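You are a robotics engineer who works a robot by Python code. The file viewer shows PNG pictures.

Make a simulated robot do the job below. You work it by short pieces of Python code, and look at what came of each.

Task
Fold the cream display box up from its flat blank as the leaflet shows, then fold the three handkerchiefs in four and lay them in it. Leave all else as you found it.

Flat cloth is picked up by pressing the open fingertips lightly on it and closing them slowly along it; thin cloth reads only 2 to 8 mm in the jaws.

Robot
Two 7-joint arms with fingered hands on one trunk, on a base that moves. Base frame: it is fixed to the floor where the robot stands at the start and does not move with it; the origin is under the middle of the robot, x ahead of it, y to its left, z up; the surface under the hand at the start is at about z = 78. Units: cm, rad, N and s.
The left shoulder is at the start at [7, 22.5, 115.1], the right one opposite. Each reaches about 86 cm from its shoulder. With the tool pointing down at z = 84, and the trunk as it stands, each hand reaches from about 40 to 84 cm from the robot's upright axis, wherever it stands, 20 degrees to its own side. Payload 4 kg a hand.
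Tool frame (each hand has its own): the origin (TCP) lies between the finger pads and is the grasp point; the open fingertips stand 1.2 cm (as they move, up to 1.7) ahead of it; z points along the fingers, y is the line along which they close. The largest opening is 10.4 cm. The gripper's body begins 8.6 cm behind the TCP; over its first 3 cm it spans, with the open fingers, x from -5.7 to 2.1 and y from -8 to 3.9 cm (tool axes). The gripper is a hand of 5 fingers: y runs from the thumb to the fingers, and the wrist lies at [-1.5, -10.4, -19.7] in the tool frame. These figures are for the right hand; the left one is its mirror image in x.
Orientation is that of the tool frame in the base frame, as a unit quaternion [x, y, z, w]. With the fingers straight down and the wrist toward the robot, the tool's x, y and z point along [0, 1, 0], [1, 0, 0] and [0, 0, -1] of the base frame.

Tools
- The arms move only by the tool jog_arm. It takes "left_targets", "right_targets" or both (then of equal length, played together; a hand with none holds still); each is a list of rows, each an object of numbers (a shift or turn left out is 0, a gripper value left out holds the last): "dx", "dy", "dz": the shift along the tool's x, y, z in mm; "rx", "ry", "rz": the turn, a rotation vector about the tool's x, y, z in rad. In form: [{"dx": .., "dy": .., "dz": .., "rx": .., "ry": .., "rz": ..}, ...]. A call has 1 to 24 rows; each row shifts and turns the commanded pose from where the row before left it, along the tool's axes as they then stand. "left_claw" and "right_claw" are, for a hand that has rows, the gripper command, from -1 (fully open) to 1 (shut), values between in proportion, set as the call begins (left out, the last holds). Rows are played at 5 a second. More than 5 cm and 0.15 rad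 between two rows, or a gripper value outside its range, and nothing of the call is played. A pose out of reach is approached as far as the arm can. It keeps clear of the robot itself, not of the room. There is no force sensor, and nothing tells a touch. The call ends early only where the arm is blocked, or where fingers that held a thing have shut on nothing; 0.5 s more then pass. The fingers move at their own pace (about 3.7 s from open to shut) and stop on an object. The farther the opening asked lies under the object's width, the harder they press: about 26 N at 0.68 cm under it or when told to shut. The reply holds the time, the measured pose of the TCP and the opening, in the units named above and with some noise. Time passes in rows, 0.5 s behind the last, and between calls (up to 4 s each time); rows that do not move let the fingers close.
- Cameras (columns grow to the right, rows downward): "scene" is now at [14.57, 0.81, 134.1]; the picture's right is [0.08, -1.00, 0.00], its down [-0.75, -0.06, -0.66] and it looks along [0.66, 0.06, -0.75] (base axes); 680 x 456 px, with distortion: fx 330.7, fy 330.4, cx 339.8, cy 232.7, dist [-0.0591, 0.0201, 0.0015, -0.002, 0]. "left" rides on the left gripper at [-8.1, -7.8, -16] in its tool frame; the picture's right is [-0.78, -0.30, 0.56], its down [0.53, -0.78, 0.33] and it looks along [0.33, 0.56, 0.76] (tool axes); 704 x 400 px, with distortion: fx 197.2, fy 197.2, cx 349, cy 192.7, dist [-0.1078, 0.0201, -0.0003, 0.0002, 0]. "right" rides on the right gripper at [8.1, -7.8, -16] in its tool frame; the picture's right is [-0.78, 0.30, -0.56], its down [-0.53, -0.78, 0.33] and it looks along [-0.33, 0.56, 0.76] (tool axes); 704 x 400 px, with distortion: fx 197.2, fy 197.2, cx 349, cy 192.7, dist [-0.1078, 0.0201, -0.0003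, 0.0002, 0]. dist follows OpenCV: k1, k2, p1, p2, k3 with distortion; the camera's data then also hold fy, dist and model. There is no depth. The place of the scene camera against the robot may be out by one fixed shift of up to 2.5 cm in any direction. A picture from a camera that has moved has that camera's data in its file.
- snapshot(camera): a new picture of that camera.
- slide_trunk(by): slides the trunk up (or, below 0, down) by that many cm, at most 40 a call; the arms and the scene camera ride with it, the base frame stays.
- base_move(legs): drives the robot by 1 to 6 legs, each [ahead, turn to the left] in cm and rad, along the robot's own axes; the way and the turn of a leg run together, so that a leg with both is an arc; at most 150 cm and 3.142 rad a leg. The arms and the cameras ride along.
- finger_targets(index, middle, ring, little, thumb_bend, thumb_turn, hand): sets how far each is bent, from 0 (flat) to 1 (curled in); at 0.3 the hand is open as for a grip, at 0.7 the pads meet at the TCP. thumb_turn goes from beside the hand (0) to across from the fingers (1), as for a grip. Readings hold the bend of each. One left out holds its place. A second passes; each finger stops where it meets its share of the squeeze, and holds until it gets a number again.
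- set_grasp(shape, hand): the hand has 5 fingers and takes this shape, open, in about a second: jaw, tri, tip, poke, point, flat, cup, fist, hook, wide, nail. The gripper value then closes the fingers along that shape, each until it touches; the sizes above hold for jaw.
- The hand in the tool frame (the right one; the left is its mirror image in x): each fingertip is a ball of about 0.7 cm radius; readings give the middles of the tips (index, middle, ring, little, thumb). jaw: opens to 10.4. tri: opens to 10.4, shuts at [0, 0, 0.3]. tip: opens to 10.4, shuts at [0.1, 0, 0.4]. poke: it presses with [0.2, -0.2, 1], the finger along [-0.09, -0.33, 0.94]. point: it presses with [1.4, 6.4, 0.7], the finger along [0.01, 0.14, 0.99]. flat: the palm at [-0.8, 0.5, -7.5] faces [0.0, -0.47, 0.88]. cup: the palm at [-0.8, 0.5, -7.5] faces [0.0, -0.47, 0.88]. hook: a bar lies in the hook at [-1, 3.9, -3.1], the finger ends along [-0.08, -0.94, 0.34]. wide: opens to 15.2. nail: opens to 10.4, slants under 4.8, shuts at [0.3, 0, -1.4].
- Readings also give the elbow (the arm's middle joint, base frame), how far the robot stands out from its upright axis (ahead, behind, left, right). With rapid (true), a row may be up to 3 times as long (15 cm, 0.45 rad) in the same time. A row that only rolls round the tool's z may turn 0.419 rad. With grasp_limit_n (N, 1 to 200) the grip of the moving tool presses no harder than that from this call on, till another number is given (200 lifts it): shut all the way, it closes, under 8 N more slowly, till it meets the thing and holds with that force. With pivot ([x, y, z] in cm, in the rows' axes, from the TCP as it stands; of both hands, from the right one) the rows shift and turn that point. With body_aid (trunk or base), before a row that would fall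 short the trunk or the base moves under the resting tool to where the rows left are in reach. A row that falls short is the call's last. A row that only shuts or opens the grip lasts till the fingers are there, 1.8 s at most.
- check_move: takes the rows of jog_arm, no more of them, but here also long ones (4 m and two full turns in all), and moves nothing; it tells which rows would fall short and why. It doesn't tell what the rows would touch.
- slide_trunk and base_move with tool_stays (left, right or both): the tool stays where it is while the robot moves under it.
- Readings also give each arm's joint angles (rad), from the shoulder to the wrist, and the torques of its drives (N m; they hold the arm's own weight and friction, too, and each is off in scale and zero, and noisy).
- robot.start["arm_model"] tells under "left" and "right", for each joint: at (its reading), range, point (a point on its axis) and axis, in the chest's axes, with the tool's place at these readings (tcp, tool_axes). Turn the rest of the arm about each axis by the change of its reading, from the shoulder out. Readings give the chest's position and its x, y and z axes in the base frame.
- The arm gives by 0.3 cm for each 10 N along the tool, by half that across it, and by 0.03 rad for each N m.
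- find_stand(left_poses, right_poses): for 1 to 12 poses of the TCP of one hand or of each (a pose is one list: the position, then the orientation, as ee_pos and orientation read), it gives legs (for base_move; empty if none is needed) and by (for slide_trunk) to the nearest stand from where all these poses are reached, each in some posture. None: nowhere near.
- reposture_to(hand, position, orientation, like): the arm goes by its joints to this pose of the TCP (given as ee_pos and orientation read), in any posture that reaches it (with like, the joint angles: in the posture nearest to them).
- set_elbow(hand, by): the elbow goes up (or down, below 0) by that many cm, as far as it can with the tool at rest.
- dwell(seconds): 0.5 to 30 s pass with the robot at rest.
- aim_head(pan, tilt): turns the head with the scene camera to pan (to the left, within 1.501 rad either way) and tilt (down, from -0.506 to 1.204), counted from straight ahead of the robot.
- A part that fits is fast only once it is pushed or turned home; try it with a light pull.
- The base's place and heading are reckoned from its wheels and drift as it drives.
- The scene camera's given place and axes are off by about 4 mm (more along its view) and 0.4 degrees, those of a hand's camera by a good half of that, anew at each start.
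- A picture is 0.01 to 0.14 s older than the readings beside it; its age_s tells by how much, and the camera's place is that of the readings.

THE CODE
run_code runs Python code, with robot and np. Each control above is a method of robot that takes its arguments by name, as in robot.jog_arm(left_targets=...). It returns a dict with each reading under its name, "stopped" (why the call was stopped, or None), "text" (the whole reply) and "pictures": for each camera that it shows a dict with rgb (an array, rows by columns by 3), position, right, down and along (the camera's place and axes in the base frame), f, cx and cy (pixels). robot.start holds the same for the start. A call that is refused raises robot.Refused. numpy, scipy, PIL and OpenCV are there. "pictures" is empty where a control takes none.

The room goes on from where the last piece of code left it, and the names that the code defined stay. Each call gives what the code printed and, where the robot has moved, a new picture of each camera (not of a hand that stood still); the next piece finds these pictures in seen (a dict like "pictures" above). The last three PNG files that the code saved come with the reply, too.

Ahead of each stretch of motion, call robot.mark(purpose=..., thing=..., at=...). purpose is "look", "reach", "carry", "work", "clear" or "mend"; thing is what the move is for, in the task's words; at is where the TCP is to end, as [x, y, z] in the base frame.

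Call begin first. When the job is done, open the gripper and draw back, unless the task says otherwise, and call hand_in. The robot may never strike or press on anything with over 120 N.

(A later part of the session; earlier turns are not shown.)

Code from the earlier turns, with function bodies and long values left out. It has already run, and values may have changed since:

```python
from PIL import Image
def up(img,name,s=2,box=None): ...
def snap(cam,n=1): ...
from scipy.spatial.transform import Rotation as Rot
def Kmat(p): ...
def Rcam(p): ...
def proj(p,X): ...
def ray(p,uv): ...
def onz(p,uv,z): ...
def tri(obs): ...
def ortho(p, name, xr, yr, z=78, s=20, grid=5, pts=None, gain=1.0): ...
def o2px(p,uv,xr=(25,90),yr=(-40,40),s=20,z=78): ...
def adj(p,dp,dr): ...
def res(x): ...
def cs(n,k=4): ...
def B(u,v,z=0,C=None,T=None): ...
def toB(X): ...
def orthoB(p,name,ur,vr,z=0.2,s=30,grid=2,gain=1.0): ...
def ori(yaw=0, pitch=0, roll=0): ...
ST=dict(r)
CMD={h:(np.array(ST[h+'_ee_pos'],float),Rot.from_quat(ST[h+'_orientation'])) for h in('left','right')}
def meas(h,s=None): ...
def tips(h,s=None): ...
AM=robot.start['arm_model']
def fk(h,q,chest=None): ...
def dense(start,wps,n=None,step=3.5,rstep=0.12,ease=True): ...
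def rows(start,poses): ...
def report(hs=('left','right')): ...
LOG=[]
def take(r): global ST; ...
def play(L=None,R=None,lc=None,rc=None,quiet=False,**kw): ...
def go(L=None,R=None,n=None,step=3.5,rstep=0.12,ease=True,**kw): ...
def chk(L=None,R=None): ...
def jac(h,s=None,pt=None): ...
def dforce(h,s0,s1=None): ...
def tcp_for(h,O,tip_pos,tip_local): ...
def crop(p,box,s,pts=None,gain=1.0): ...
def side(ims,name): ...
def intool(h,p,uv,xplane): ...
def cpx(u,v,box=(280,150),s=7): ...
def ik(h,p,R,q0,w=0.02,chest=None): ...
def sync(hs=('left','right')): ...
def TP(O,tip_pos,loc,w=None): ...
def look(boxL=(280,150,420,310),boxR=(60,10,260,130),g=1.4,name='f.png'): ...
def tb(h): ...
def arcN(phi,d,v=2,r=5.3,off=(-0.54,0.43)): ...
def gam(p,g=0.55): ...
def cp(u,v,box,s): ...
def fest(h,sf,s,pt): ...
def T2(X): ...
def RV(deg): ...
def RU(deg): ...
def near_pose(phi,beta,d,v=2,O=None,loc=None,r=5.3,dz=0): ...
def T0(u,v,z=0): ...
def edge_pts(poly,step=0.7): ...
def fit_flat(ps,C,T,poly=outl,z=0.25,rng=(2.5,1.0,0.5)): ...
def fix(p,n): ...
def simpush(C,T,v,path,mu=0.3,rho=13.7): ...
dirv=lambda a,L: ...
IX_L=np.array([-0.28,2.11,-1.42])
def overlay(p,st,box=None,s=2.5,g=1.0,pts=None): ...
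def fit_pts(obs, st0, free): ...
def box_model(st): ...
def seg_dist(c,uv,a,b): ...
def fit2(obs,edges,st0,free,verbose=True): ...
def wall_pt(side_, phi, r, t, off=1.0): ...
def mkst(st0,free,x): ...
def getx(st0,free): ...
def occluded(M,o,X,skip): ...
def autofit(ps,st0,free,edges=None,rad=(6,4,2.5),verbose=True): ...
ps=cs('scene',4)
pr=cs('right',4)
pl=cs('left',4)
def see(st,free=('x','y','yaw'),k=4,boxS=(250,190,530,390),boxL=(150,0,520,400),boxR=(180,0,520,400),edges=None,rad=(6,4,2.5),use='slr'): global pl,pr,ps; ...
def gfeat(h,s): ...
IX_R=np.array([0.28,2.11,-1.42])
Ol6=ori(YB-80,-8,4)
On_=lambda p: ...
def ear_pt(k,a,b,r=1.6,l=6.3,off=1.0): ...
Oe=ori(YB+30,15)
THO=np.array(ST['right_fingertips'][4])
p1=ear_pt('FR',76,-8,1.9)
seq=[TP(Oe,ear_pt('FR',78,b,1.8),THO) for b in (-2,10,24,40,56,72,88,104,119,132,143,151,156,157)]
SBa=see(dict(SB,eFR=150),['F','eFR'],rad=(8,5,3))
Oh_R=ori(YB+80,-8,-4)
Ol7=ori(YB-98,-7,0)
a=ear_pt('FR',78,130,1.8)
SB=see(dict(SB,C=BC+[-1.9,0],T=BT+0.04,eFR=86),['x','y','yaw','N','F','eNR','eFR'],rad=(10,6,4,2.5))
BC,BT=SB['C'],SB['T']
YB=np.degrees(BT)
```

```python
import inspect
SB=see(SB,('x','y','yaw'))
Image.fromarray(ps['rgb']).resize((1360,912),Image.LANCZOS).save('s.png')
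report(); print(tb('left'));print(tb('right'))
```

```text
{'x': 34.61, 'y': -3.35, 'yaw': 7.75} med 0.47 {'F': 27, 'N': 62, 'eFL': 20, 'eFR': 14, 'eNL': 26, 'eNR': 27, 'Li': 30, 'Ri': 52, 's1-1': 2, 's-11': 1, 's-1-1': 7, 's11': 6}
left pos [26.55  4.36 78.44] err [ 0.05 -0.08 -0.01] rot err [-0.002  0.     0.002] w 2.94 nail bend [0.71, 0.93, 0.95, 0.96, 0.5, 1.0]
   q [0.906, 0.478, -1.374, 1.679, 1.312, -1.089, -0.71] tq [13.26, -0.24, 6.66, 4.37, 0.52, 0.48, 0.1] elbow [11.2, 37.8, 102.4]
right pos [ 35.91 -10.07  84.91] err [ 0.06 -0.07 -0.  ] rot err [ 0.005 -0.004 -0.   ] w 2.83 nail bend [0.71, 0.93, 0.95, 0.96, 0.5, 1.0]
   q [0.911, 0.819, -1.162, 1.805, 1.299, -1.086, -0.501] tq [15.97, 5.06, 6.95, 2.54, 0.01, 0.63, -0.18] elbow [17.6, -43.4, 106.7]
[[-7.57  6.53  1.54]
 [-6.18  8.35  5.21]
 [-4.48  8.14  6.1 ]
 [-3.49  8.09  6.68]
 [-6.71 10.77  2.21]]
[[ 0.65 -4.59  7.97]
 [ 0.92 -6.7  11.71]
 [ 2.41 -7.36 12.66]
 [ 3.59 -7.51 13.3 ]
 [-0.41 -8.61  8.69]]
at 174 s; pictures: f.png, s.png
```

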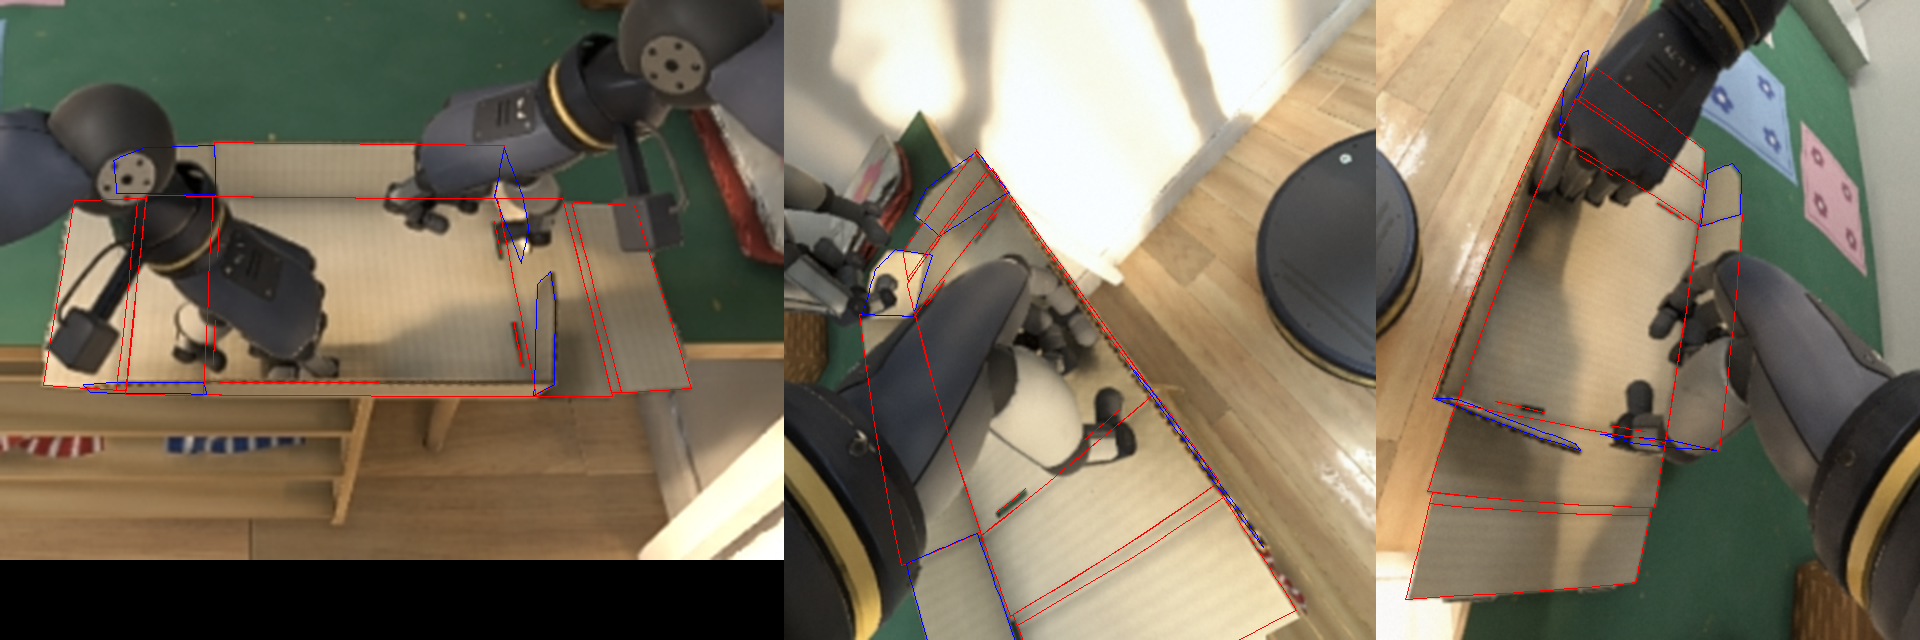

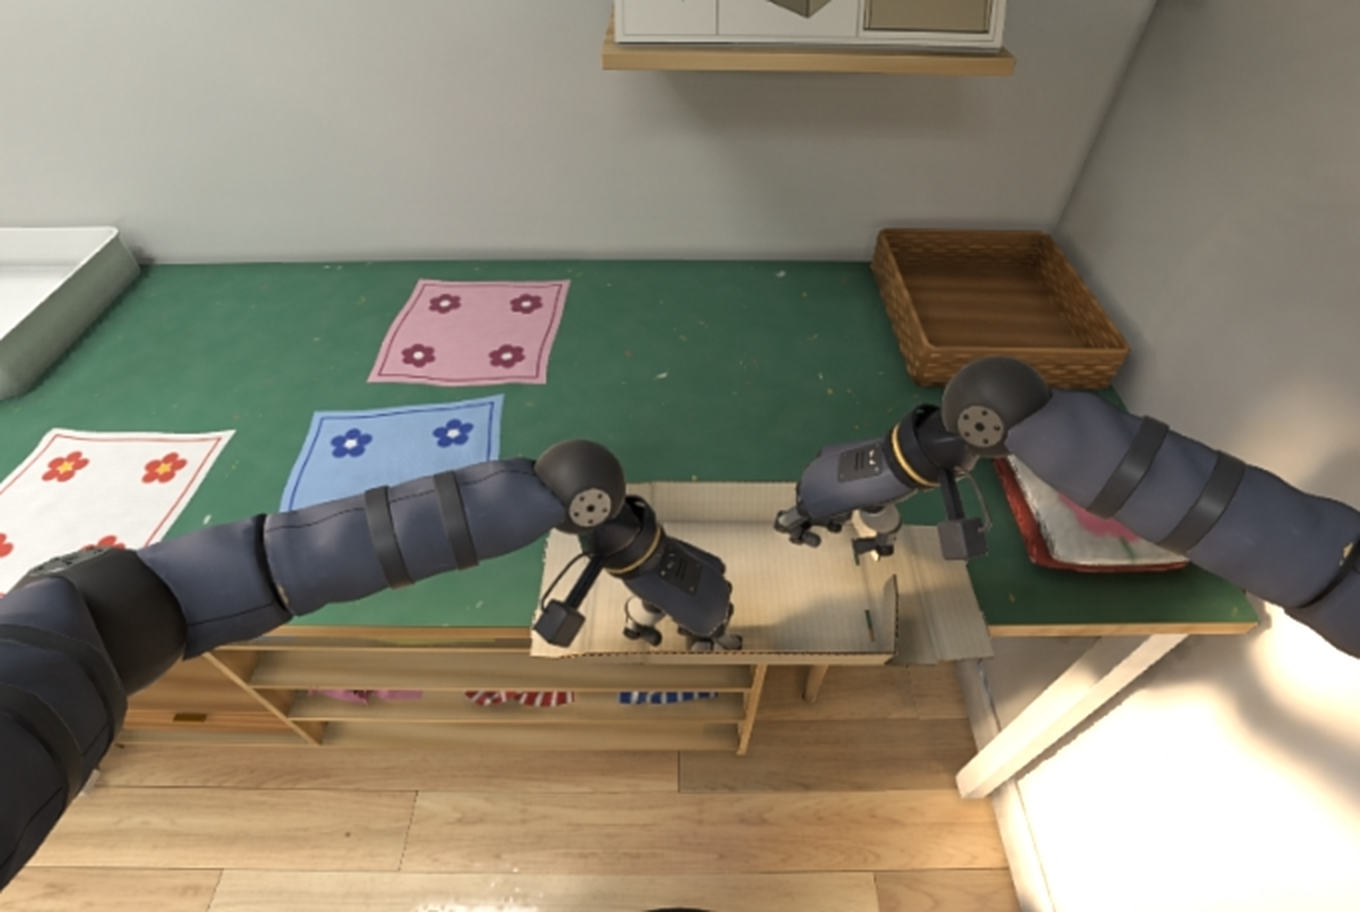

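```python
def yp(R):
    # inverse of ori
    from scipy.optimize import least_squares
    best=None
    for y0 in (-90,0,90,180):
        s=least_squares(lambda x:(ori(*x).inv()*R).as_rotvec(),[y0,0,0])
        if best is None or (s.cost<1e-8 and abs(s.x[1])<90): best=s
    return best.x.round(1)
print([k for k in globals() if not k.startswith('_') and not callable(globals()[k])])
for s in LOG[-14:]:
    try:
        print(s.get('time'),'L',yp(meas('left',s)[1]),toB(tips('left',s)[0]).round(1),s['left_width'],'| R',yp(meas('right',s)[1]),toB(tips('right',s)[0]).round(1),toB(tips('right',s)[4]).round(1),s['right_width'])
    except Exception as e: print(e)
print(ST.keys())
```

```text
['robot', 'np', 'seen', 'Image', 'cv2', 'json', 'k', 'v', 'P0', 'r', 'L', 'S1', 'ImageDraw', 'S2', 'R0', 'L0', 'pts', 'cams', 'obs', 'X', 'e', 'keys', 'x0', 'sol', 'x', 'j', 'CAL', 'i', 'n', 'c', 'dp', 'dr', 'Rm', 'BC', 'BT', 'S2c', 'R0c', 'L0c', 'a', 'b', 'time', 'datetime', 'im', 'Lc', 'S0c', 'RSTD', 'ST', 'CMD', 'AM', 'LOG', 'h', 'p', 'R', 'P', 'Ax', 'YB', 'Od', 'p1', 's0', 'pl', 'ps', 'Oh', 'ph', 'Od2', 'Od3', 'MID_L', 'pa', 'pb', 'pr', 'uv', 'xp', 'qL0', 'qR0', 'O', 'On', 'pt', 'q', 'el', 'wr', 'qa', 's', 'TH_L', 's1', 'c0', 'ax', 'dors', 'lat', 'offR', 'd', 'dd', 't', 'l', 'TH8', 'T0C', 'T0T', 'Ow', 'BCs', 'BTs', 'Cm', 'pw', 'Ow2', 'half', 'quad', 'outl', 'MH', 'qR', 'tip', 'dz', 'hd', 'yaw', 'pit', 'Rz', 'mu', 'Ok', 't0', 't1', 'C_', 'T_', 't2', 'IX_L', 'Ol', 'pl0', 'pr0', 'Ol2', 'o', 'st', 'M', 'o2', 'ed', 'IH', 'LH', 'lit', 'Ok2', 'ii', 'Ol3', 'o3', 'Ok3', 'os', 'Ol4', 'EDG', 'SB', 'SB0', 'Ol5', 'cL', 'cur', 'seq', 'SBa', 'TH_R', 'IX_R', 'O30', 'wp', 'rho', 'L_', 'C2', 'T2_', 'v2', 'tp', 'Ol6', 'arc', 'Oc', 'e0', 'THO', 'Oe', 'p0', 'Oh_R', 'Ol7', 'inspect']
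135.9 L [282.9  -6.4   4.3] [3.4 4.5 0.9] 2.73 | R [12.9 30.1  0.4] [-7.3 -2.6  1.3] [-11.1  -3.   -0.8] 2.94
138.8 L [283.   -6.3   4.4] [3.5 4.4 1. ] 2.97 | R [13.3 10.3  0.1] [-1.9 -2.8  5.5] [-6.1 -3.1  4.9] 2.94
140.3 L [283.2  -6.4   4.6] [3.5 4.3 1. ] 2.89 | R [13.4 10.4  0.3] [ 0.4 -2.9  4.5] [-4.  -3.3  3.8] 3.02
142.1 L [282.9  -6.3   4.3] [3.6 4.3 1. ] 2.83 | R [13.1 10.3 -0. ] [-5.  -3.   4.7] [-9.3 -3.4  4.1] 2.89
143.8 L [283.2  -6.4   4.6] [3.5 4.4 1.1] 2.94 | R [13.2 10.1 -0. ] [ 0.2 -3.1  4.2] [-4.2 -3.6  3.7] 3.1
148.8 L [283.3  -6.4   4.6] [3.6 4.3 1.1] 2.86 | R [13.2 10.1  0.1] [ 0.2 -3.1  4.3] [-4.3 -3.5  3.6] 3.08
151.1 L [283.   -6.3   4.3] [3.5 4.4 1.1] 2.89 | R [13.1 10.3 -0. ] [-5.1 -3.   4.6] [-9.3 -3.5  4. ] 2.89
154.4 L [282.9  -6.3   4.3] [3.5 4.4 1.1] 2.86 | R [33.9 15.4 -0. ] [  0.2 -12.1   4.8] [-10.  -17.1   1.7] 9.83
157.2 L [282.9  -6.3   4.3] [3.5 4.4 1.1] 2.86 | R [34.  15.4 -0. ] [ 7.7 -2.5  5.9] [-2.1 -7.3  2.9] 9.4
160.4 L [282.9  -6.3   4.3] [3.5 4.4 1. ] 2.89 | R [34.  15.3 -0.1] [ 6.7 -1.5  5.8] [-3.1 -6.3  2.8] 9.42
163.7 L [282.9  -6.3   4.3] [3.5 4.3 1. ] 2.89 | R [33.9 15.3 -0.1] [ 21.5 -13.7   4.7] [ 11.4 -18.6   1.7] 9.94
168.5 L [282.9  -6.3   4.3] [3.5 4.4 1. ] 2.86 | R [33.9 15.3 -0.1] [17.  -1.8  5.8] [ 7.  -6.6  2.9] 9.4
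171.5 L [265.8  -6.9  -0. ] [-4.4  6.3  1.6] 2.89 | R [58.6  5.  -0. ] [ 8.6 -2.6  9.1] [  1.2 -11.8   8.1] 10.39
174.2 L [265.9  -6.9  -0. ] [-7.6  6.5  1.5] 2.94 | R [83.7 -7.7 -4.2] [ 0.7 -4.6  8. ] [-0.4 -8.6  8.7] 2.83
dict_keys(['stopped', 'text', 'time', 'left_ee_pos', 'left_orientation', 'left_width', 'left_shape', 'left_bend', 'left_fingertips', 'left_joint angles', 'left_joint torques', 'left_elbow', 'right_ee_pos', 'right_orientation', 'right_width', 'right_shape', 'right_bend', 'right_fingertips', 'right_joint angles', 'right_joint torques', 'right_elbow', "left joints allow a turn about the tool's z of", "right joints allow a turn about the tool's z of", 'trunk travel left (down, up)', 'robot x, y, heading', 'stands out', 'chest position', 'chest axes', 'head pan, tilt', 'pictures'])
at 174 s; pictures: none, as the robot has not moved
```

```python
OeL=ori(YB-18,15,0)
THO_L=np.array([0,-5.87,0.22])
OL0=CMD['left'][1]
pN0=ear_pt('NL',75,-10,1.8)
print(toB(pN0))
Lw=[TP(OL0,B(-6.6,6.8,4.5),IX_L),TP(ori(-80,-3),B(-5.8,8.0,8.6),IX_L),
    TP(ori(-38,10),pN0+[0.5,1.0,6.8],THO_L),TP(OeL,pN0+[0,0,4.0],THO_L),TP(OeL,pN0,THO_L)]
Rw=[TP(Oh_R,B(0.5,-2.8,5.0),IX_R),TP(Oh_R,B(0.5,-2.7,1.4),IX_R),TP(Oh_R,B(0.5,-2.7,0.0),IX_R,4)]
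Ld=dense(CMD['left'],Lw); Rd=dense(CMD['right'],Rw,10)
print(len(Ld)); print(chk(L=Lw)['text'][:400])
for p,O in Ld[::2]: print(toB(p).round(1),toB(p+O.apply(THO_L)).round(1),toB(p+O.apply([-0.3,5.8,0.3])).round(1))
q=np.array(ST['left_joint angles'])
for p,O in Lw: 
    o=ik('left',p,O,q); q=o[0]; print(o)
```

```text
[-10.92383246  17.28064067   1.47063572]
18
every row is in reach
left fingertips at the last pose, as now bent (base frame): [[28.6, 10.8, 83.1], [25.6, 12.3, 85.7], [25.4, 14.1, 86.4], [25.3, 15.2, 87.0], [24.4, 11.5, 82.1]]
[-6.4  8.8  1.6] [-5.2 14.6  2.1] [-7.9  3.3  0.6]
[-5.7  9.5  5.8] [-5.2 15.4  6.1] [-6.5  3.8  5. ]
[-5.6 10.6  7.8] [-6.3 16.5  7.7] [-5.2  4.9  7.3]
[-5.8 11.8  8.7] [-7.7 17.4  8.2] [-4.2  6.2  8.6]
[-6.2 13.   9.3] [-9.1 18.   8.4] [-3.4  7.9  9.6]
[-6.3 14.   9.5] [-10.2  18.2   8.3] [-2.6  9.6 10.2]
[-6.  14.9  9.1] [-10.7  18.1   7.7] [-1.5 11.3 10.1]
[-5.6 15.5  7.9] [-10.8  17.6   6.2] [-0.5 13.   9. ]
[-5.6 15.5  4.3] [-10.9  17.3   2.5] [-0.3 13.5  5.5]
(array([ 0.96,  0.48, -1.35,  1.7 ,  1.36, -1.14, -0.7 ]), 0.0, array([ 12. ,  38. , 103.7]), array([ 29.7,  12.6, 102.2]))
(array([ 0.94,  0.6 , -1.27,  1.86,  1.29, -1.09, -0.42]), 0.0, array([ 10. ,  41.1, 104.5]), array([ 27.5,  15.5, 105.5]))
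(array([ 0.47,  0.75, -0.91,  2.24,  0.58, -1.05,  0.37]), 0.0, array([-1.3, 43.9, 98.7]), array([ 16.6,  19.4, 105.1]))
(array([ 0.19,  0.58, -0.84,  2.28, -0.05, -1.22,  0.76]), 0.0, array([-6.4, 38.8, 93.1]), array([ 12.3,  15.5, 101.6]))
(array([ 0.14,  0.58, -0.86,  2.18, -0.12, -1.1 ,  0.79]), 0.0, array([-7.9, 38.6, 92.7]), array([12.3, 15.5, 97.6]))
at 174 s; pictures: scene
```

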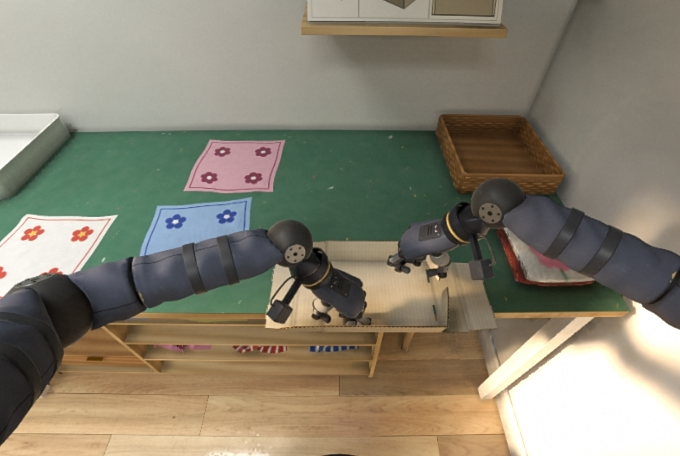

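```python
robot.mark(purpose='reach',thing='left ears of the cream display box',at=list(map(float,Lw[-1][0])))
play(L=Ld,R=Rd,lc=-1)
print(tb('left'));print(tb('right'))
SB=see(SB,('x','y','yaw','N','F'))
```

```text
left pos [27.   11.3  81.23] err [0.02 0.   0.03] rot err [ 0.002 -0.002 -0.002] w 9.64 nail bend [0.32, 0.93, 0.95, 0.96, 0.3, 0.97]
   q [0.286, 0.665, -1.025, 2.175, -0.12, -1.11, 0.956] tq [8.09, 2.85, 4.72, 5.97, -0.51, 0.67, 0.1] elbow [-4.9, 41.2, 95.1]
right pos [35.7  -8.24 77.88] err [0.1  0.03 0.97] rot err [ 0.025 -0.007 -0.001] w 2.81 nail bend [0.71, 0.93, 0.95, 0.96, 0.5, 1.0]
   q [0.808, 0.73, -1.203, 1.669, 1.222, -0.953, -0.565] tq [8.75, 4.1, 0.47, -0.12, -0.74, 0.22, -0.34] elbow [17.1, -41.2, 103.3]
[[ -0.19  13.75   4.51]
 [ -6.82  16.82   7.73]
 [ -6.73  18.57   8.51]
 [ -6.77  19.62   9.  ]
 [-10.88  17.24   1.51]]
[[ 0.69 -2.77  0.99]
 [ 0.93 -4.96  4.68]
 [ 2.41 -5.63  5.63]
 [ 3.59 -5.8   6.27]
 [-0.38 -6.8   1.62]]
{'x': 34.41, 'y': -3.3, 'yaw': 7.79, 'N': 77.27, 'F': 71.73} med 0.41 {'F': 51, 'N': 60, 'eFL': 27, 'eFR': 10, 'eNL': 19, 'eNR': 23, 'Li': 39, 'Ri': 33, 's11': 9, 's1-1': 8, 's-1-1': 7}
at 179 s; pictures: scene, right, left, f.png
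```

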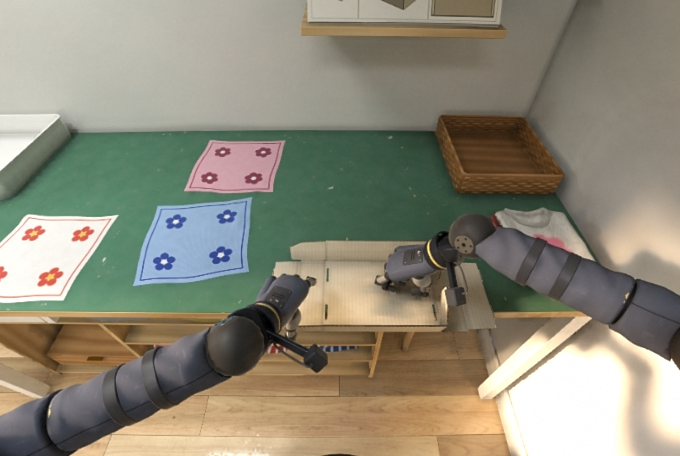

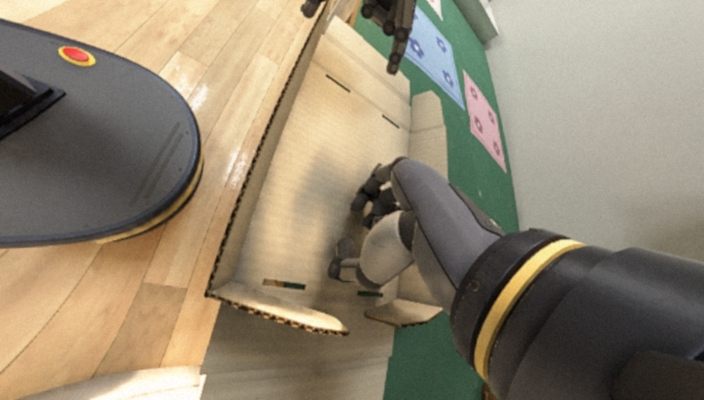

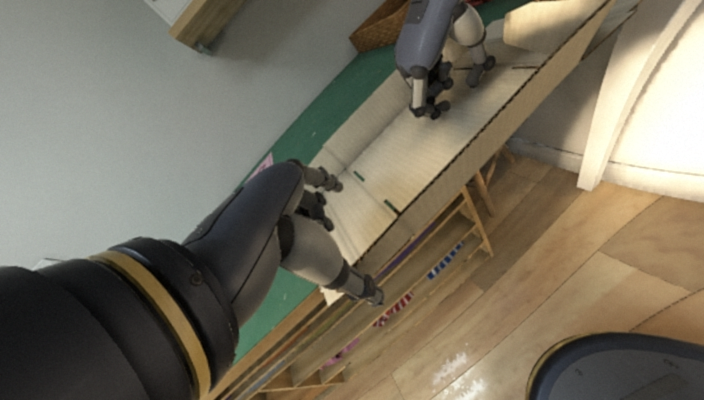

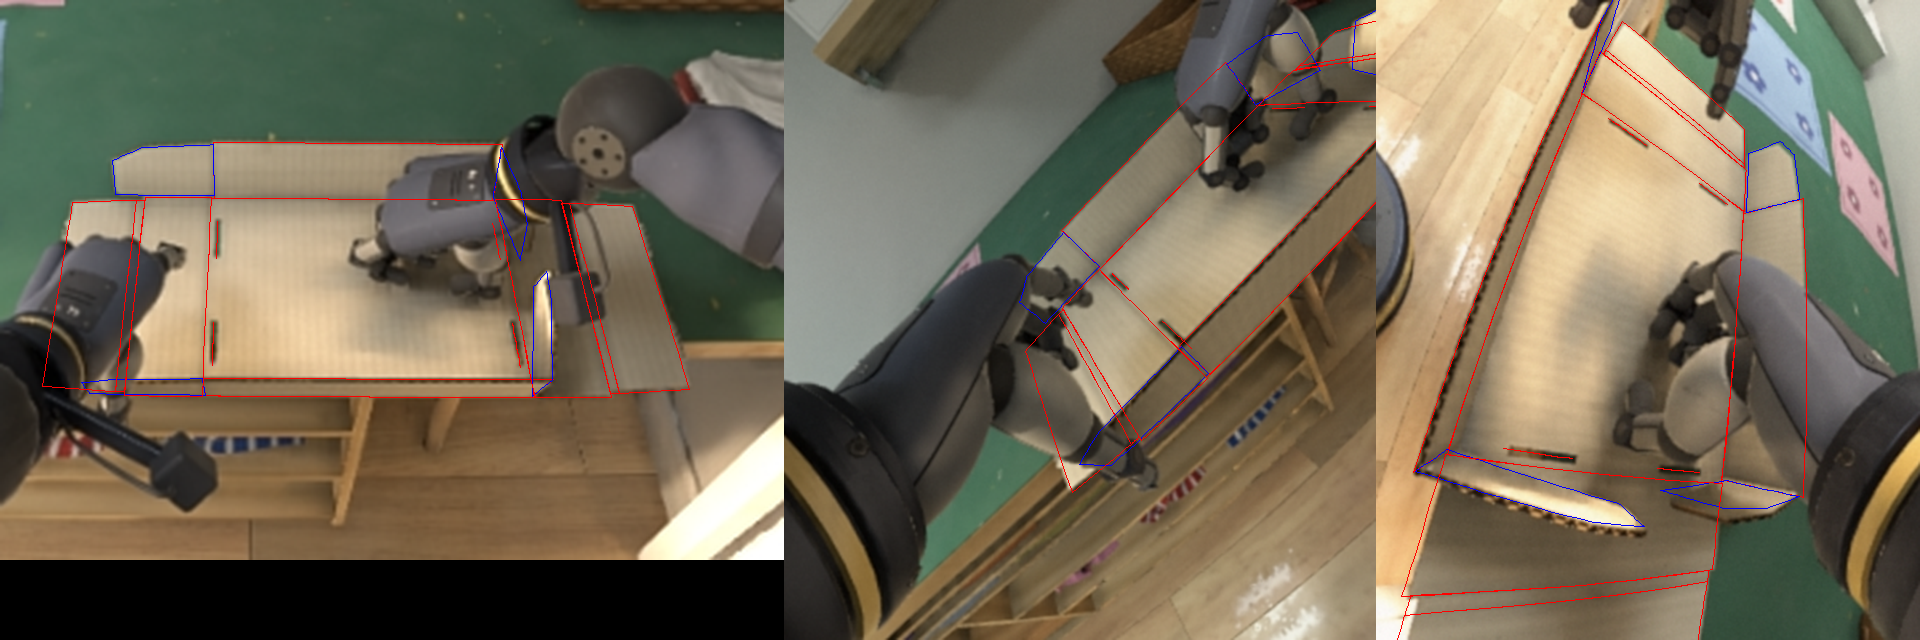

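```python
def setbox(st):
    global BC,BT,YB
    BC=np.array(st['C']);BT=float(st['T']);YB=np.degrees(BT)
setbox(dict(C=(SB['C']+BC)/2,T=SB['T']))
Lw=[TP(OeL,ear_pt('NL',76,b,1.8),THO_L) for b in (10,35,60,85,110,135,155)]
for p,O in Lw: print(toB(p+O.apply(THO_L)).round(1),toB(p+O.apply([-0.3,5.2,0.3])).round(1))
robot.mark(purpose='work',thing='near left ear of the cream display box',at=list(map(float,Lw[-1][0])))
go(L=Lw,step=2.2)
print(tb('left'));print(tb('right'))
SB['eNL']=155
SB=see(SB,('x','y','yaw','N','F','eNL'))
```

```text
[-8.8 17.6  2. ] [ 1.3 14.   4.8]
[-6.2 17.   2.7] [ 3.9 13.4  5.5]
[-4.1 15.3  3.2] [ 6.  11.7  6. ]
[-2.9 12.8  3.5] [7.2 9.2 6.3]
[-2.8 10.   3.5] [7.3 6.4 6.3]
[-3.9  7.5  3.3] [6.2 3.9 6.1]
[-5.4  6.   2.9] [4.7 2.4 5.7]
left pos [33.95  0.86 82.62] err [0.1  0.01 0.01] rot err [ 0.001 -0.    -0.002] w 8.69 nail bend [0.32, 0.93, 0.95, 0.96, 0.38, 0.97]
   q [0.49, 0.3, -1.108, 1.899, -0.115, -1.239, 0.92] tq [9.99, -1.57, 4.6, 6.41, -0.55, 0.67, 0.13] elbow [3.8, 31.3, 92.7]
[[ 5.38  2.43  5.89]
 [-1.23  5.5   9.13]
 [-1.15  7.26  9.9 ]
 [-1.18  8.3  10.39]
 [-4.89  5.59  3.04]]
[[ 0.75 -2.86  0.99]
 [ 0.99 -5.05  4.68]
 [ 2.48 -5.73  5.63]
 [ 3.66 -5.9   6.27]
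 [-0.31 -6.89  1.62]]
{'x': 34.62, 'y': -3.23, 'yaw': 7.87, 'N': 77.21, 'F': 74.96, 'eNL': 154.05} med 0.39 {'F': 35, 'N': 54, 'eFL': 12, 'eFR': 9, 'eNL': 22, 'eNR': 27, 'Li': 49, 'Ri': 45, 's-1-1': 7, 's1-1': 2, 's11': 3, 's-11': 1}
at 183 s; pictures: scene, left, f.png
```

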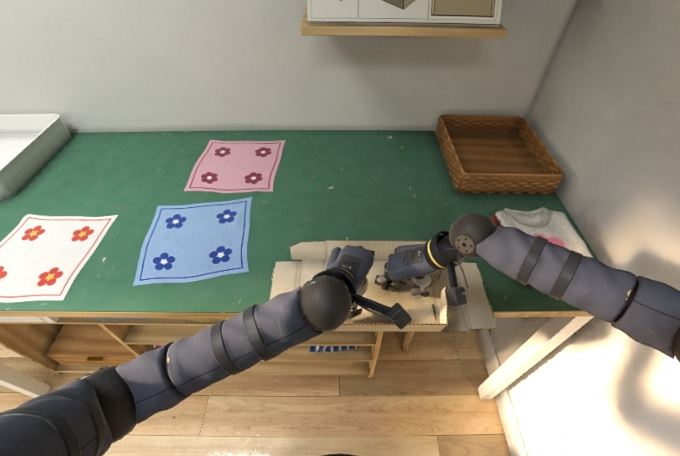

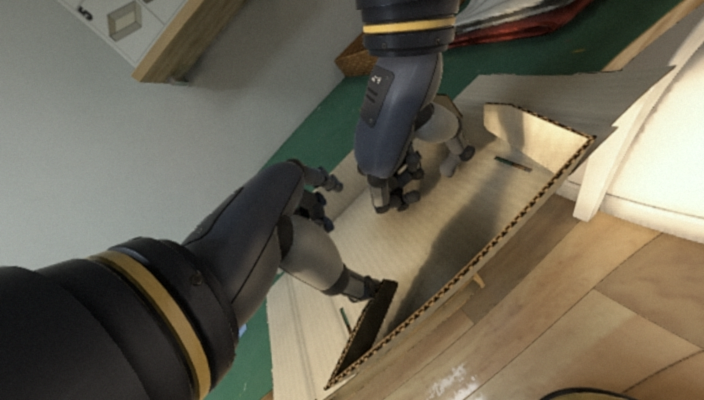

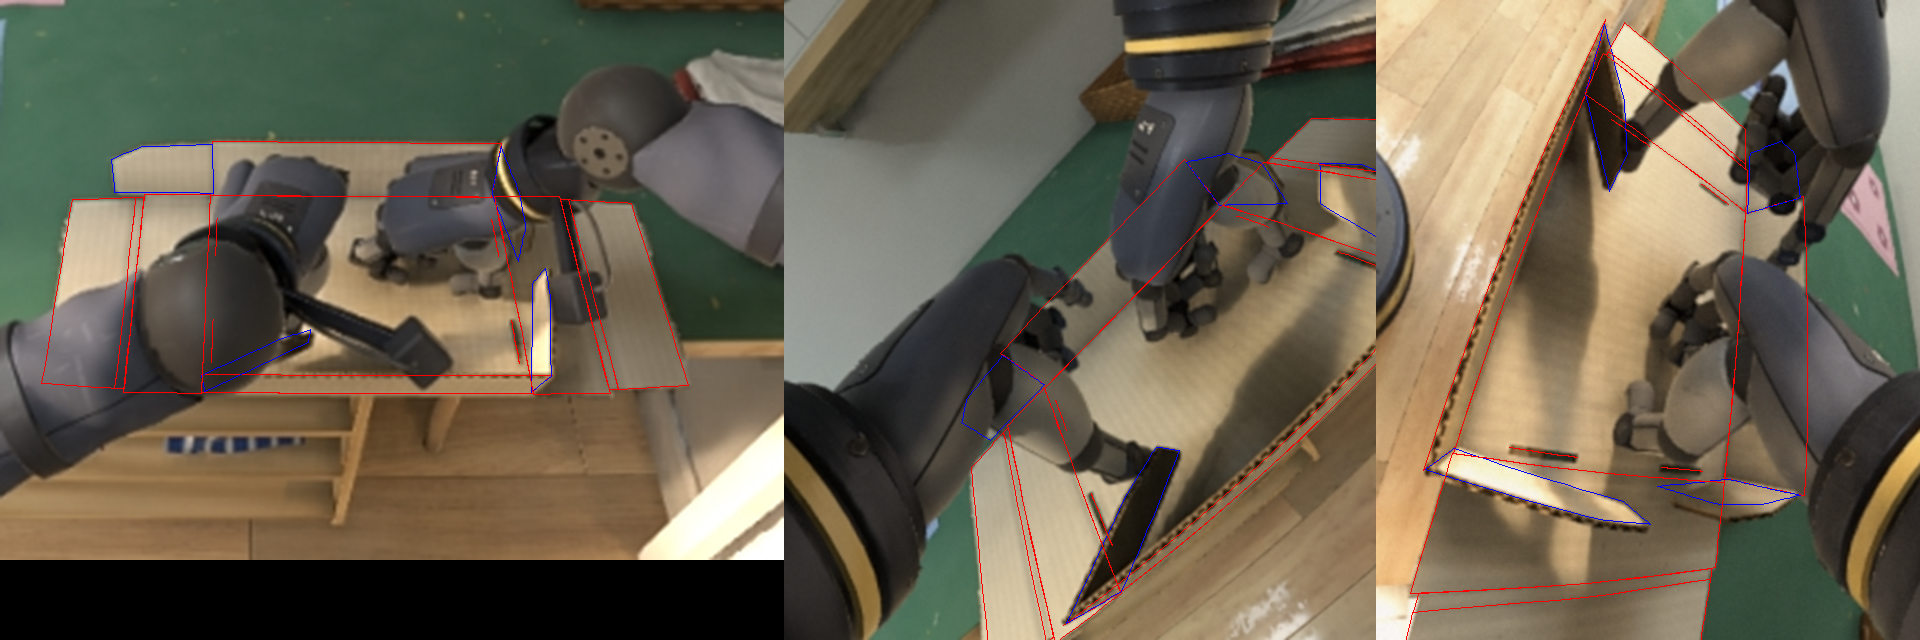

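```python
setbox(SB)
pF0=ear_pt('FL',75,-14,1.9)
Lw=[TP(OeL,ear_pt('NL',77,132,2.2),THO_L),TP(OeL,B(-2.6,10.0,7.6),THO_L),TP(OeL,B(4,14.5,8.4),THO_L),TP(OeL,pF0+[-0.3,0,6.0],THO_L),TP(OeL,pF0+[0,0,2.5],THO_L),TP(OeL,pF0,THO_L,1.5)]
robot.mark(purpose='reach',thing='far left ear of the cream display box',at=list(map(float,Lw[-1][0])))
go(L=Lw,quiet=True)
print(tb('left')[[0,4]])
Lw=[TP(OeL,ear_pt('FL',75,b,1.8),THO_L) for b in (10,35,60,85,110,135,154)]
robot.mark(purpose='work',thing='far left ear of the cream display box',at=list(map(float,Lw[-1][0])))
go(L=Lw,step=2.2)
print(tb('left'));print(tb('right'))
SB['eNL']=85;SB['eFL']=150
SB=see(SB,('x','y','yaw','N','F','eNL','eFL'))
```

```text
[[22.12 13.54  4.43]
 [11.39 17.11  1.4 ]]
left pos [44.65  2.45 82.66] err [-0.   -0.03 -0.03] rot err [ 0.001 -0.    -0.002] w 9.23 nail bend [0.32, 0.93, 0.95, 0.96, 0.13, 0.97]
   q [0.639, 0.201, -0.991, 1.548, 0.047, -1.042, 0.773] tq [13.15, -2.04, 5.29, 6.55, -0.56, 0.87, 0.19] elbow [8.7, 28.8, 95.1]
[[16.08  2.45  5.93]
 [ 9.47  5.53  9.17]
 [ 9.56  7.29  9.94]
 [ 9.52  8.33 10.43]
 [ 5.11  5.99  2.96]]
[[ 0.6  -2.8   1.05]
 [ 0.86 -5.15  4.69]
 [ 2.34 -5.83  5.64]
 [ 3.52 -6.    6.28]
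 [-0.45 -6.99  1.63]]
{'x': 34.57, 'y': -3.28, 'yaw': 7.82, 'N': 77.42, 'F': 73.85, 'eNL': 82.68, 'eFL': 148.77} med 0.4 {'F': 25, 'N': 41, 'eFL': 7, 'eFR': 6, 'eNL': 21, 'eNR': 19, 'Li': 34, 'Ri': 29, 's11': 9, 's1-1': 4, 's-1-1': 6}
at 189 s; pictures: scene, left, f.png
```

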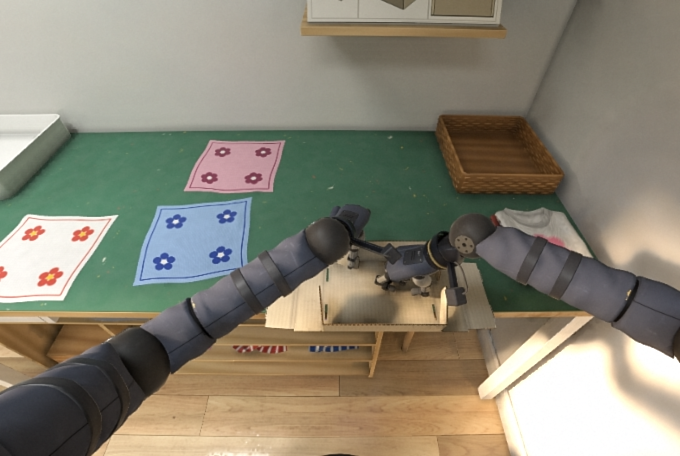

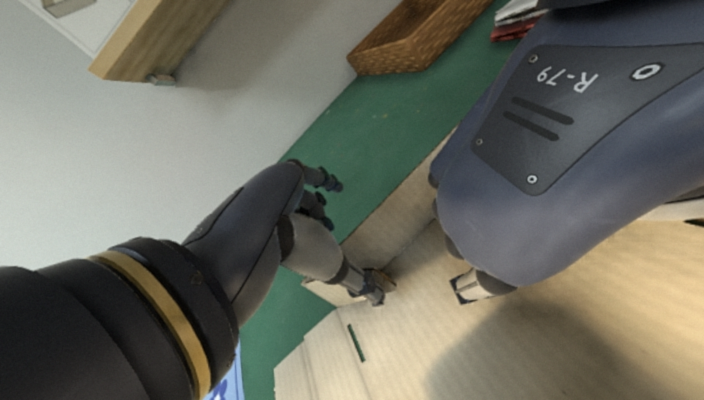

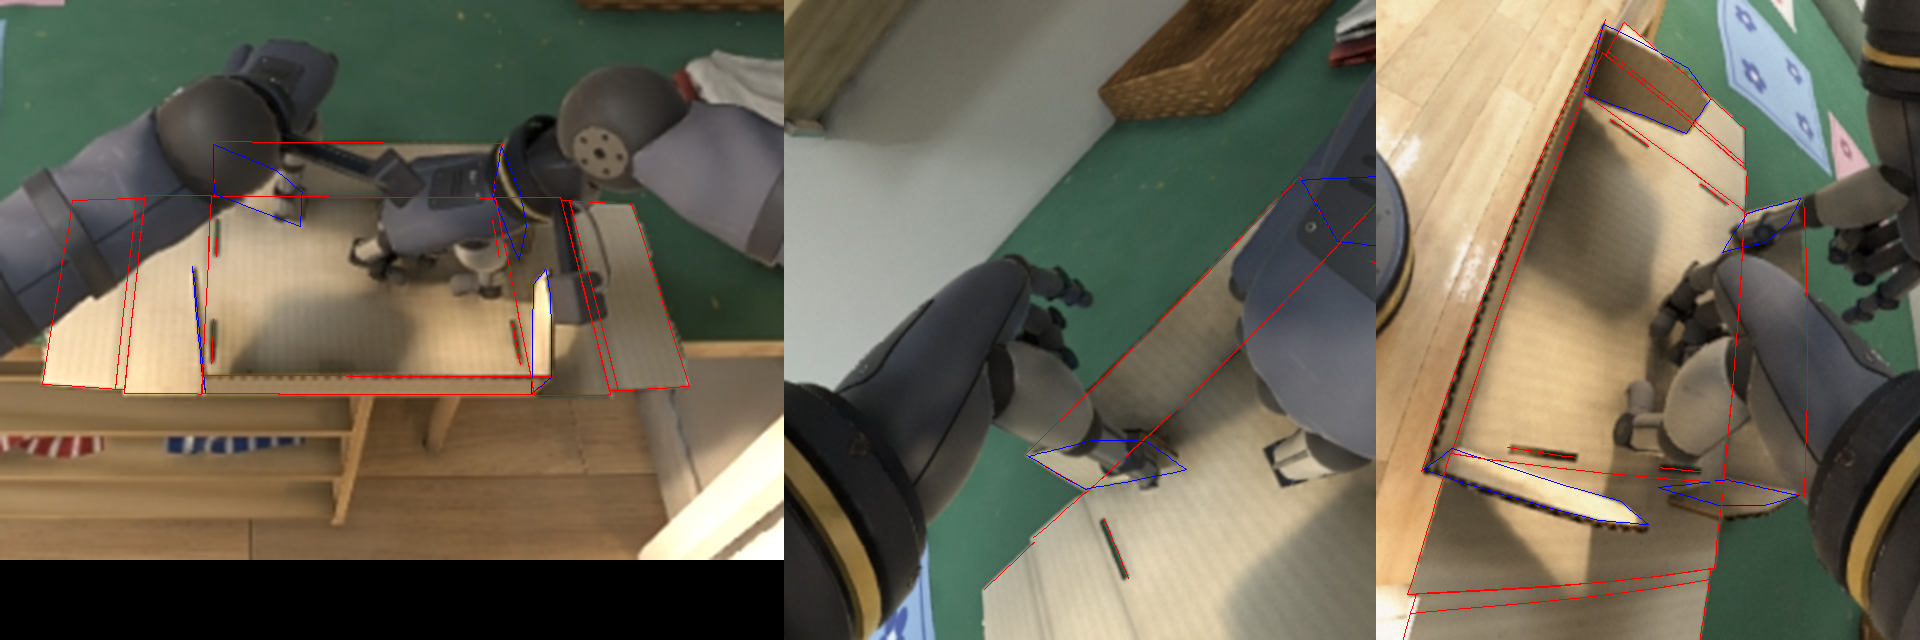

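```python
setbox(SB)
# table edge in box frame
e=[toB(T0(-36.1,v,0)) for v in(-30,0,20)];print(np.round(e,2))
for s in LOG:
    for h in('left','right'):
        if s.get(h+'_shape')=='jaw' and 1<s[h+'_width']<9: print(s['time'],h,s[h+'_width'],s[h+'_fingertips'])
THJ=np.array([0,-3.0,0.65]); IXJ=np.array([-0.6,3.0,0.75]); RGJ=np.array([2.75,3.05,0.35])
def oB(h,p,r=0): return ori(YB+h,p,r)
for rl in(-20,20):
    O=oB(10,45,rl); print(rl,(toB(B(0,0,0)+O.apply(IXJ-THJ))).round(2),(toB(B(0,0,0)+O.apply(RGJ-THJ))).round(2),toB(B(0,0,0)+O.apply([1.5,-10.4,-19.7]-THJ)).round(1),toB(B(0,0,0)+O.apply([0,0,-1])).round(2))
side([crop(gam(pr,0.8),(280,0,460,140),5),crop(gam(pl,0.8),(240,140,440,340),3.5)],'c.png')
```

```text
[[ -4.08 -29.01   0.  ]
 [ -4.26   0.99   0.  ]
 [ -4.37  20.99   0.  ]]
-20 [4.2  0.13 4.32] [4.21 3.47 3.81] [-19.6   5.    7.9] [-0.71  0.22  0.66]
20 [4.48 0.25 4.03] [2.93 3.04 5.14] [-17.9  -8.8   8.7] [-0.59 -0.45  0.66]
at 189 s; pictures: c.png
```

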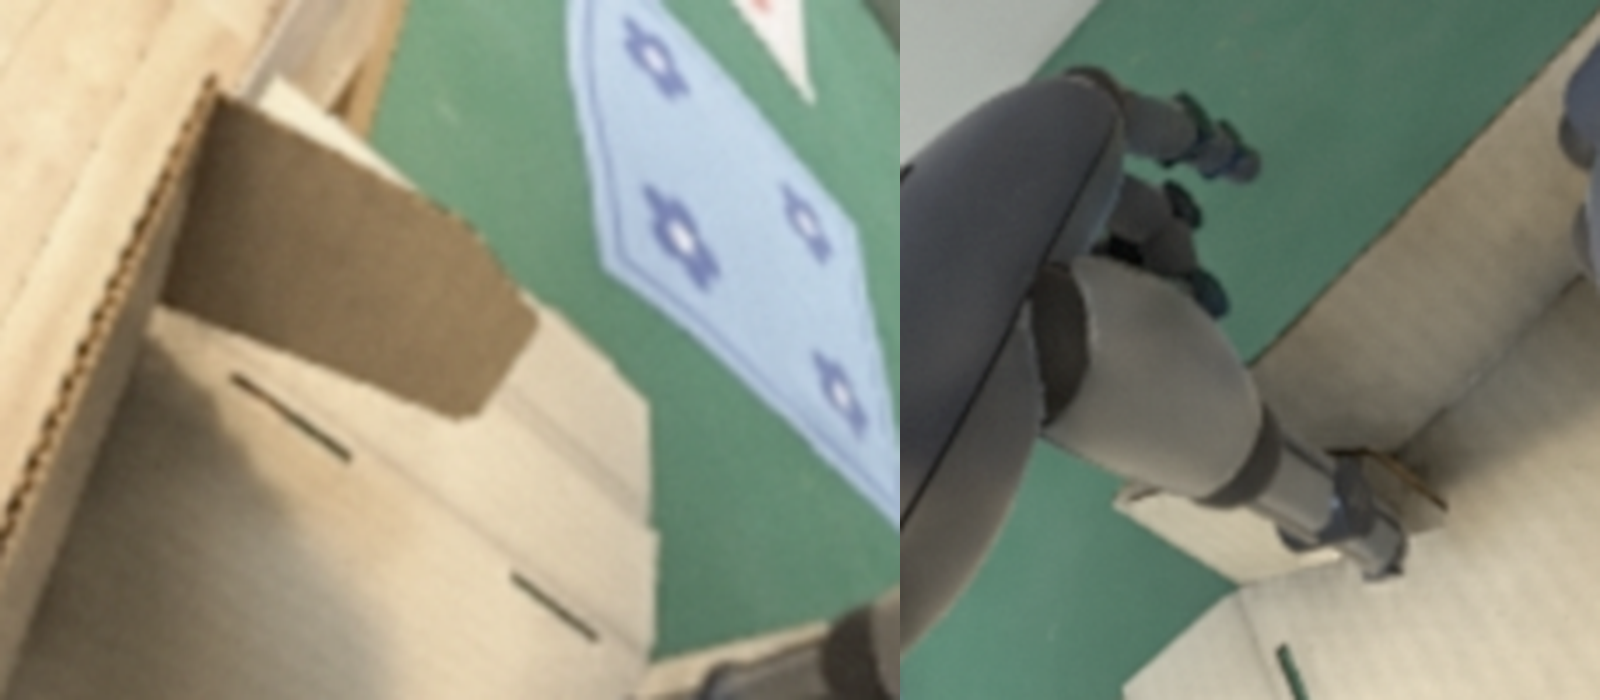

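```python
def oE(lam,h,p,r=0,sv=1):
    # end-wall orientation; sv=1 left hand at left end, sv=-1 mirrored for the right hand
    ua=np.array([np.cos(BT),np.sin(BT),0])
    return Rot.from_rotvec(-sv*np.radians(lam)*ua)*ori(YB+sv*h,p,sv*r)
def showE(W,sv=1):
    m=np.array([sv,1,1])
    for w in W:
        p,O=w[:2]
        print('th',toB(p+O.apply(THJ*m)).round(1),'ix',toB(p+O.apply(IXJ*m)).round(1),'rg',toB(p+O.apply(RGJ*m)).round(1),'wr',toB(p+O.apply(np.array([1.5,-10.4,-19.7])*m)).round(0))
E=[((-6.2,20.9,-1.8),15,10,45),((-6.0,20.7,2.0),27,10,45),((-5.2,19.5,4.4),35,10,45),((-4.6,17.2,5.9),35,10,45),((-4.0,14.9,6.1),32,8,45),((-3.4,13.2,5.3),20,2,45),
   ((-2.8,12.5,4.8),0,-10,45),((-2.2,12.4,4.8),0,-45,45),((-0.8,12.4,4.6),0,-72,37),((-0.2,12.4,4.3),0,-90,24),((-0.2,12.4,3.8),0,-90,5)]
W=[TP(oE(l,h,p),B(*t),THJ) for t,l,h,p in E]
showE(W)
q=np.array(ST['left_joint angles'])
for p,O in W:
    o=ik('left',p,O,q); q=o[0]; print(o)
print(np.array(AM['left']['range']).round(2).tolist())
print(chk(L=[TP(OeL,B(2.6,10,8.2),THO_L),TP(oE(10,5,40),B(-10,21,2),THJ)]+W)['text'][:600])
```

```text
th [-6.2 20.9 -1.8] ix [-1.8 22.1  2.2] rg [-2.7 25.4  1.7] wr [-26.  21.   8.]
th [-6.  20.7  2. ] ix [-1.6 22.7  5.6] rg [-2.5 25.8  4.5] wr [-26.  23.  11.]
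th [-5.2 19.5  4.4] ix [-0.8 22.   7.7] rg [-1.7 24.9  6.1] wr [-25.  23.  13.]
th [-4.6 17.2  5.9] ix [-0.2 19.7  9.2] rg [-1.1 22.6  7.6] wr [-24.  21.  15.]
th [-4.  14.9  6.1] ix [ 0.4 17.1  9.6] rg [-0.4 20.1  8.2] wr [-24.  19.  15.]
th [-3.4 13.2  5.3] ix [ 0.9 14.2  9.4] rg [ 0.6 17.5  8.5] wr [-23.  17.  14.]
th [-2.8 12.5  4.8] ix [ 1.3 11.2  9. ] rg [ 1.7 14.5  9.3] wr [-22.  17.  14.]
th [-2.2 12.4  4.8] ix [0.4 8.9 9. ] rg [ 2.6 11.5  9.3] wr [-15.  27.  14.]
th [-0.8 12.4  4.6] ix [0.1 7.6 8.1] rg [3.3 8.8 8.5] wr [-5. 30. 16.]
th [-0.2 12.4  4.3] ix [-0.8  6.9  6.6] rg [2.5 7.  7. ] wr [ 1. 27. 20.]
th [-0.2 12.4  3.8] ix [-0.8  6.4  4.2] rg [2.6 6.4 4.6] wr [ 1. 22. 23.]
(array([ 0.09,  0.64, -1.15,  1.93, -1.11, -1.26,  1.98]), 0.0, array([-10.3,  39.6,  93.3]), array([ 6.1, 14.4, 85.5]))
(array([ 0.07,  0.71, -1.1 ,  2.06, -1.02, -1.22,  2.1 ]), 0.0, array([-11. ,  41.5,  94.7]), array([ 6. , 16.1, 89. ]))
(array([ 0.08,  0.72, -1.06,  2.11, -0.96, -1.19,  2.17]), 0.0, array([-10.7,  41.7,  94.8]), array([ 6.8, 16.3, 91. ]))
(array([ 0.12,  0.65, -1.07,  2.13, -0.93, -1.23,  2.08]), 0.0, array([-9.4, 40. , 93.6]), array([ 7.7, 14.1, 92.5]))
(array([ 0.16,  0.58, -1.1 ,  2.09, -0.95, -1.23,  2.01]), 0.0, array([-8. , 38.3, 92.7]), array([ 8.6, 12. , 92.5]))
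(array([ 0.22,  0.55, -1.17,  2.04, -0.99, -1.21,  1.83]), 0.0, array([-6. , 37.5, 92.4]), array([ 9.3, 10.5, 91.6]))
(array([ 0.35,  0.58, -1.27,  2.03, -0.92, -1.11,  1.51]), 0.0, array([-3.1, 38.8, 94. ]), array([10.5, 11. , 91.9]))
(array([ 0.44,  0.81, -1.19,  1.94, -1.02, -0.28,  1.78]), 0.0, array([-3.3, 45.1, 99.3]), array([15.9, 21.8, 91.9]))
(array([ 0.66,  0.77, -1.17,  1.7 , -0.91,  0.39,  1.74]), 0.0, array([  1.8,  44.7, 101.5]), array([25.5, 25.9, 94.4]))
(array([ 0.93,  0.66, -1.34,  1.53, -1.04,  0.74,  1.86]), 0.0, array([  8.2,  42.7, 104.8]), array([32.1, 24.1, 97.9]))
(array([ 1.13,  0.57, -1.54,  1.57, -1.43,  0.77,  2.34]), 0.0, array([ 12.6,  40.7, 108.5]), array([ 32.9,  18.3, 101.5]))
[[-1.15, 2.97], [-0.4, 2.57], [-2.57, 2.57], [0.03, 2.51], [-2.86, 2.86], [-2.01, 2.01], [-3.0, 3.0]]
every row is in reach
left fingertips at the last pose, as now bent (base frame): [[33.9, 0.3, 83.0], [33.8, 6.9, 87.3], [35.5, 7.5, 88.2], [36.5, 7.8, 88.8], [32.3, 11.8, 82.1]]
at 191 s; pictures: scene
```

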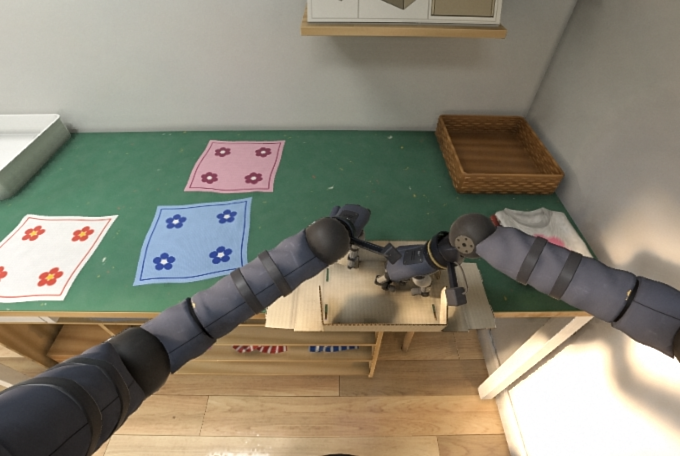

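```python
Lw=[TP(OeL,ear_pt('FL',75,132,2.3),THO_L),TP(oE(0,-12,20),B(1.8,10.5,8.6),THO_L)]
robot.mark(purpose='clear',thing='far left ear of the cream display box',at=list(map(float,Lw[-1][0])))
go(L=Lw,quiet=True)
robot.mark(purpose='reach',thing='left end wall of the cream display box',at=list(map(float,W[0][0])))
take(robot.set_grasp(shape='jaw',hand='left'))
Lw=[TP(oE(3,-5,28),B(-3.5,16,8.8),[0,-4.8,0.5]),TP(oE(10,4,38),B(-9.5,20.5,5.0),[0,-3.6,0.6]),TP(oE(15,10,45),B(-10.2,20.9,0.0),THJ),TP(oE(15,10,45),B(-8.6,20.9,-1.8),THJ,2)]
go(L=Lw,lc=0.115,step=3)
print(ST['left_fingertips']);print(tb('left'))
SB['eFL']=87
SB=see(SB,('x','y','yaw','N','F','eNL','eFL'))
```

```text
left pos [24.79 17.42 78.57] err [ 0.09  0.   -0.05] rot err [ 0.006 -0.001 -0.001] w 4.56 jaw bend [0.52, 0.52, 0.52, 0.52, 0.53, 1.0]
   q [-0.159, 0.559, -0.92, 1.963, -1.251, -1.105, 1.911] tq [3.58, 2.49, 2.6, 7.14, -0.86, 0.02, 0.09] elbow [-16.3, 36.7, 92.1]
[[-0.63, 3.04, 0.41], [1.01, 3.02, 0.41], [2.7, 3.15, 0.15], [4.21, 3.32, -1.18], [0.01, -3.11, 0.34]]
[[-4.36 22.12  2.42]
 [-4.66 23.67  2.  ]
 [-5.04 25.34  1.85]
 [-6.11 26.91  2.53]
 [-8.8  20.9  -1.71]]
{'x': 34.52, 'y': -3.24, 'yaw': 7.74, 'N': 77.88, 'F': 71.76, 'eNL': 82.05, 'eFL': 83.69} med 0.46 {'F': 53, 'N': 45, 'eFL': 22, 'eFR': 7, 'eNL': 29, 'eNR': 22, 'Li': 61, 'Ri': 24, 's11': 6, 's-1-1': 6, 's1-1': 1, 's-11': 1}
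at 196 s; pictures: scene, left, f.png
```

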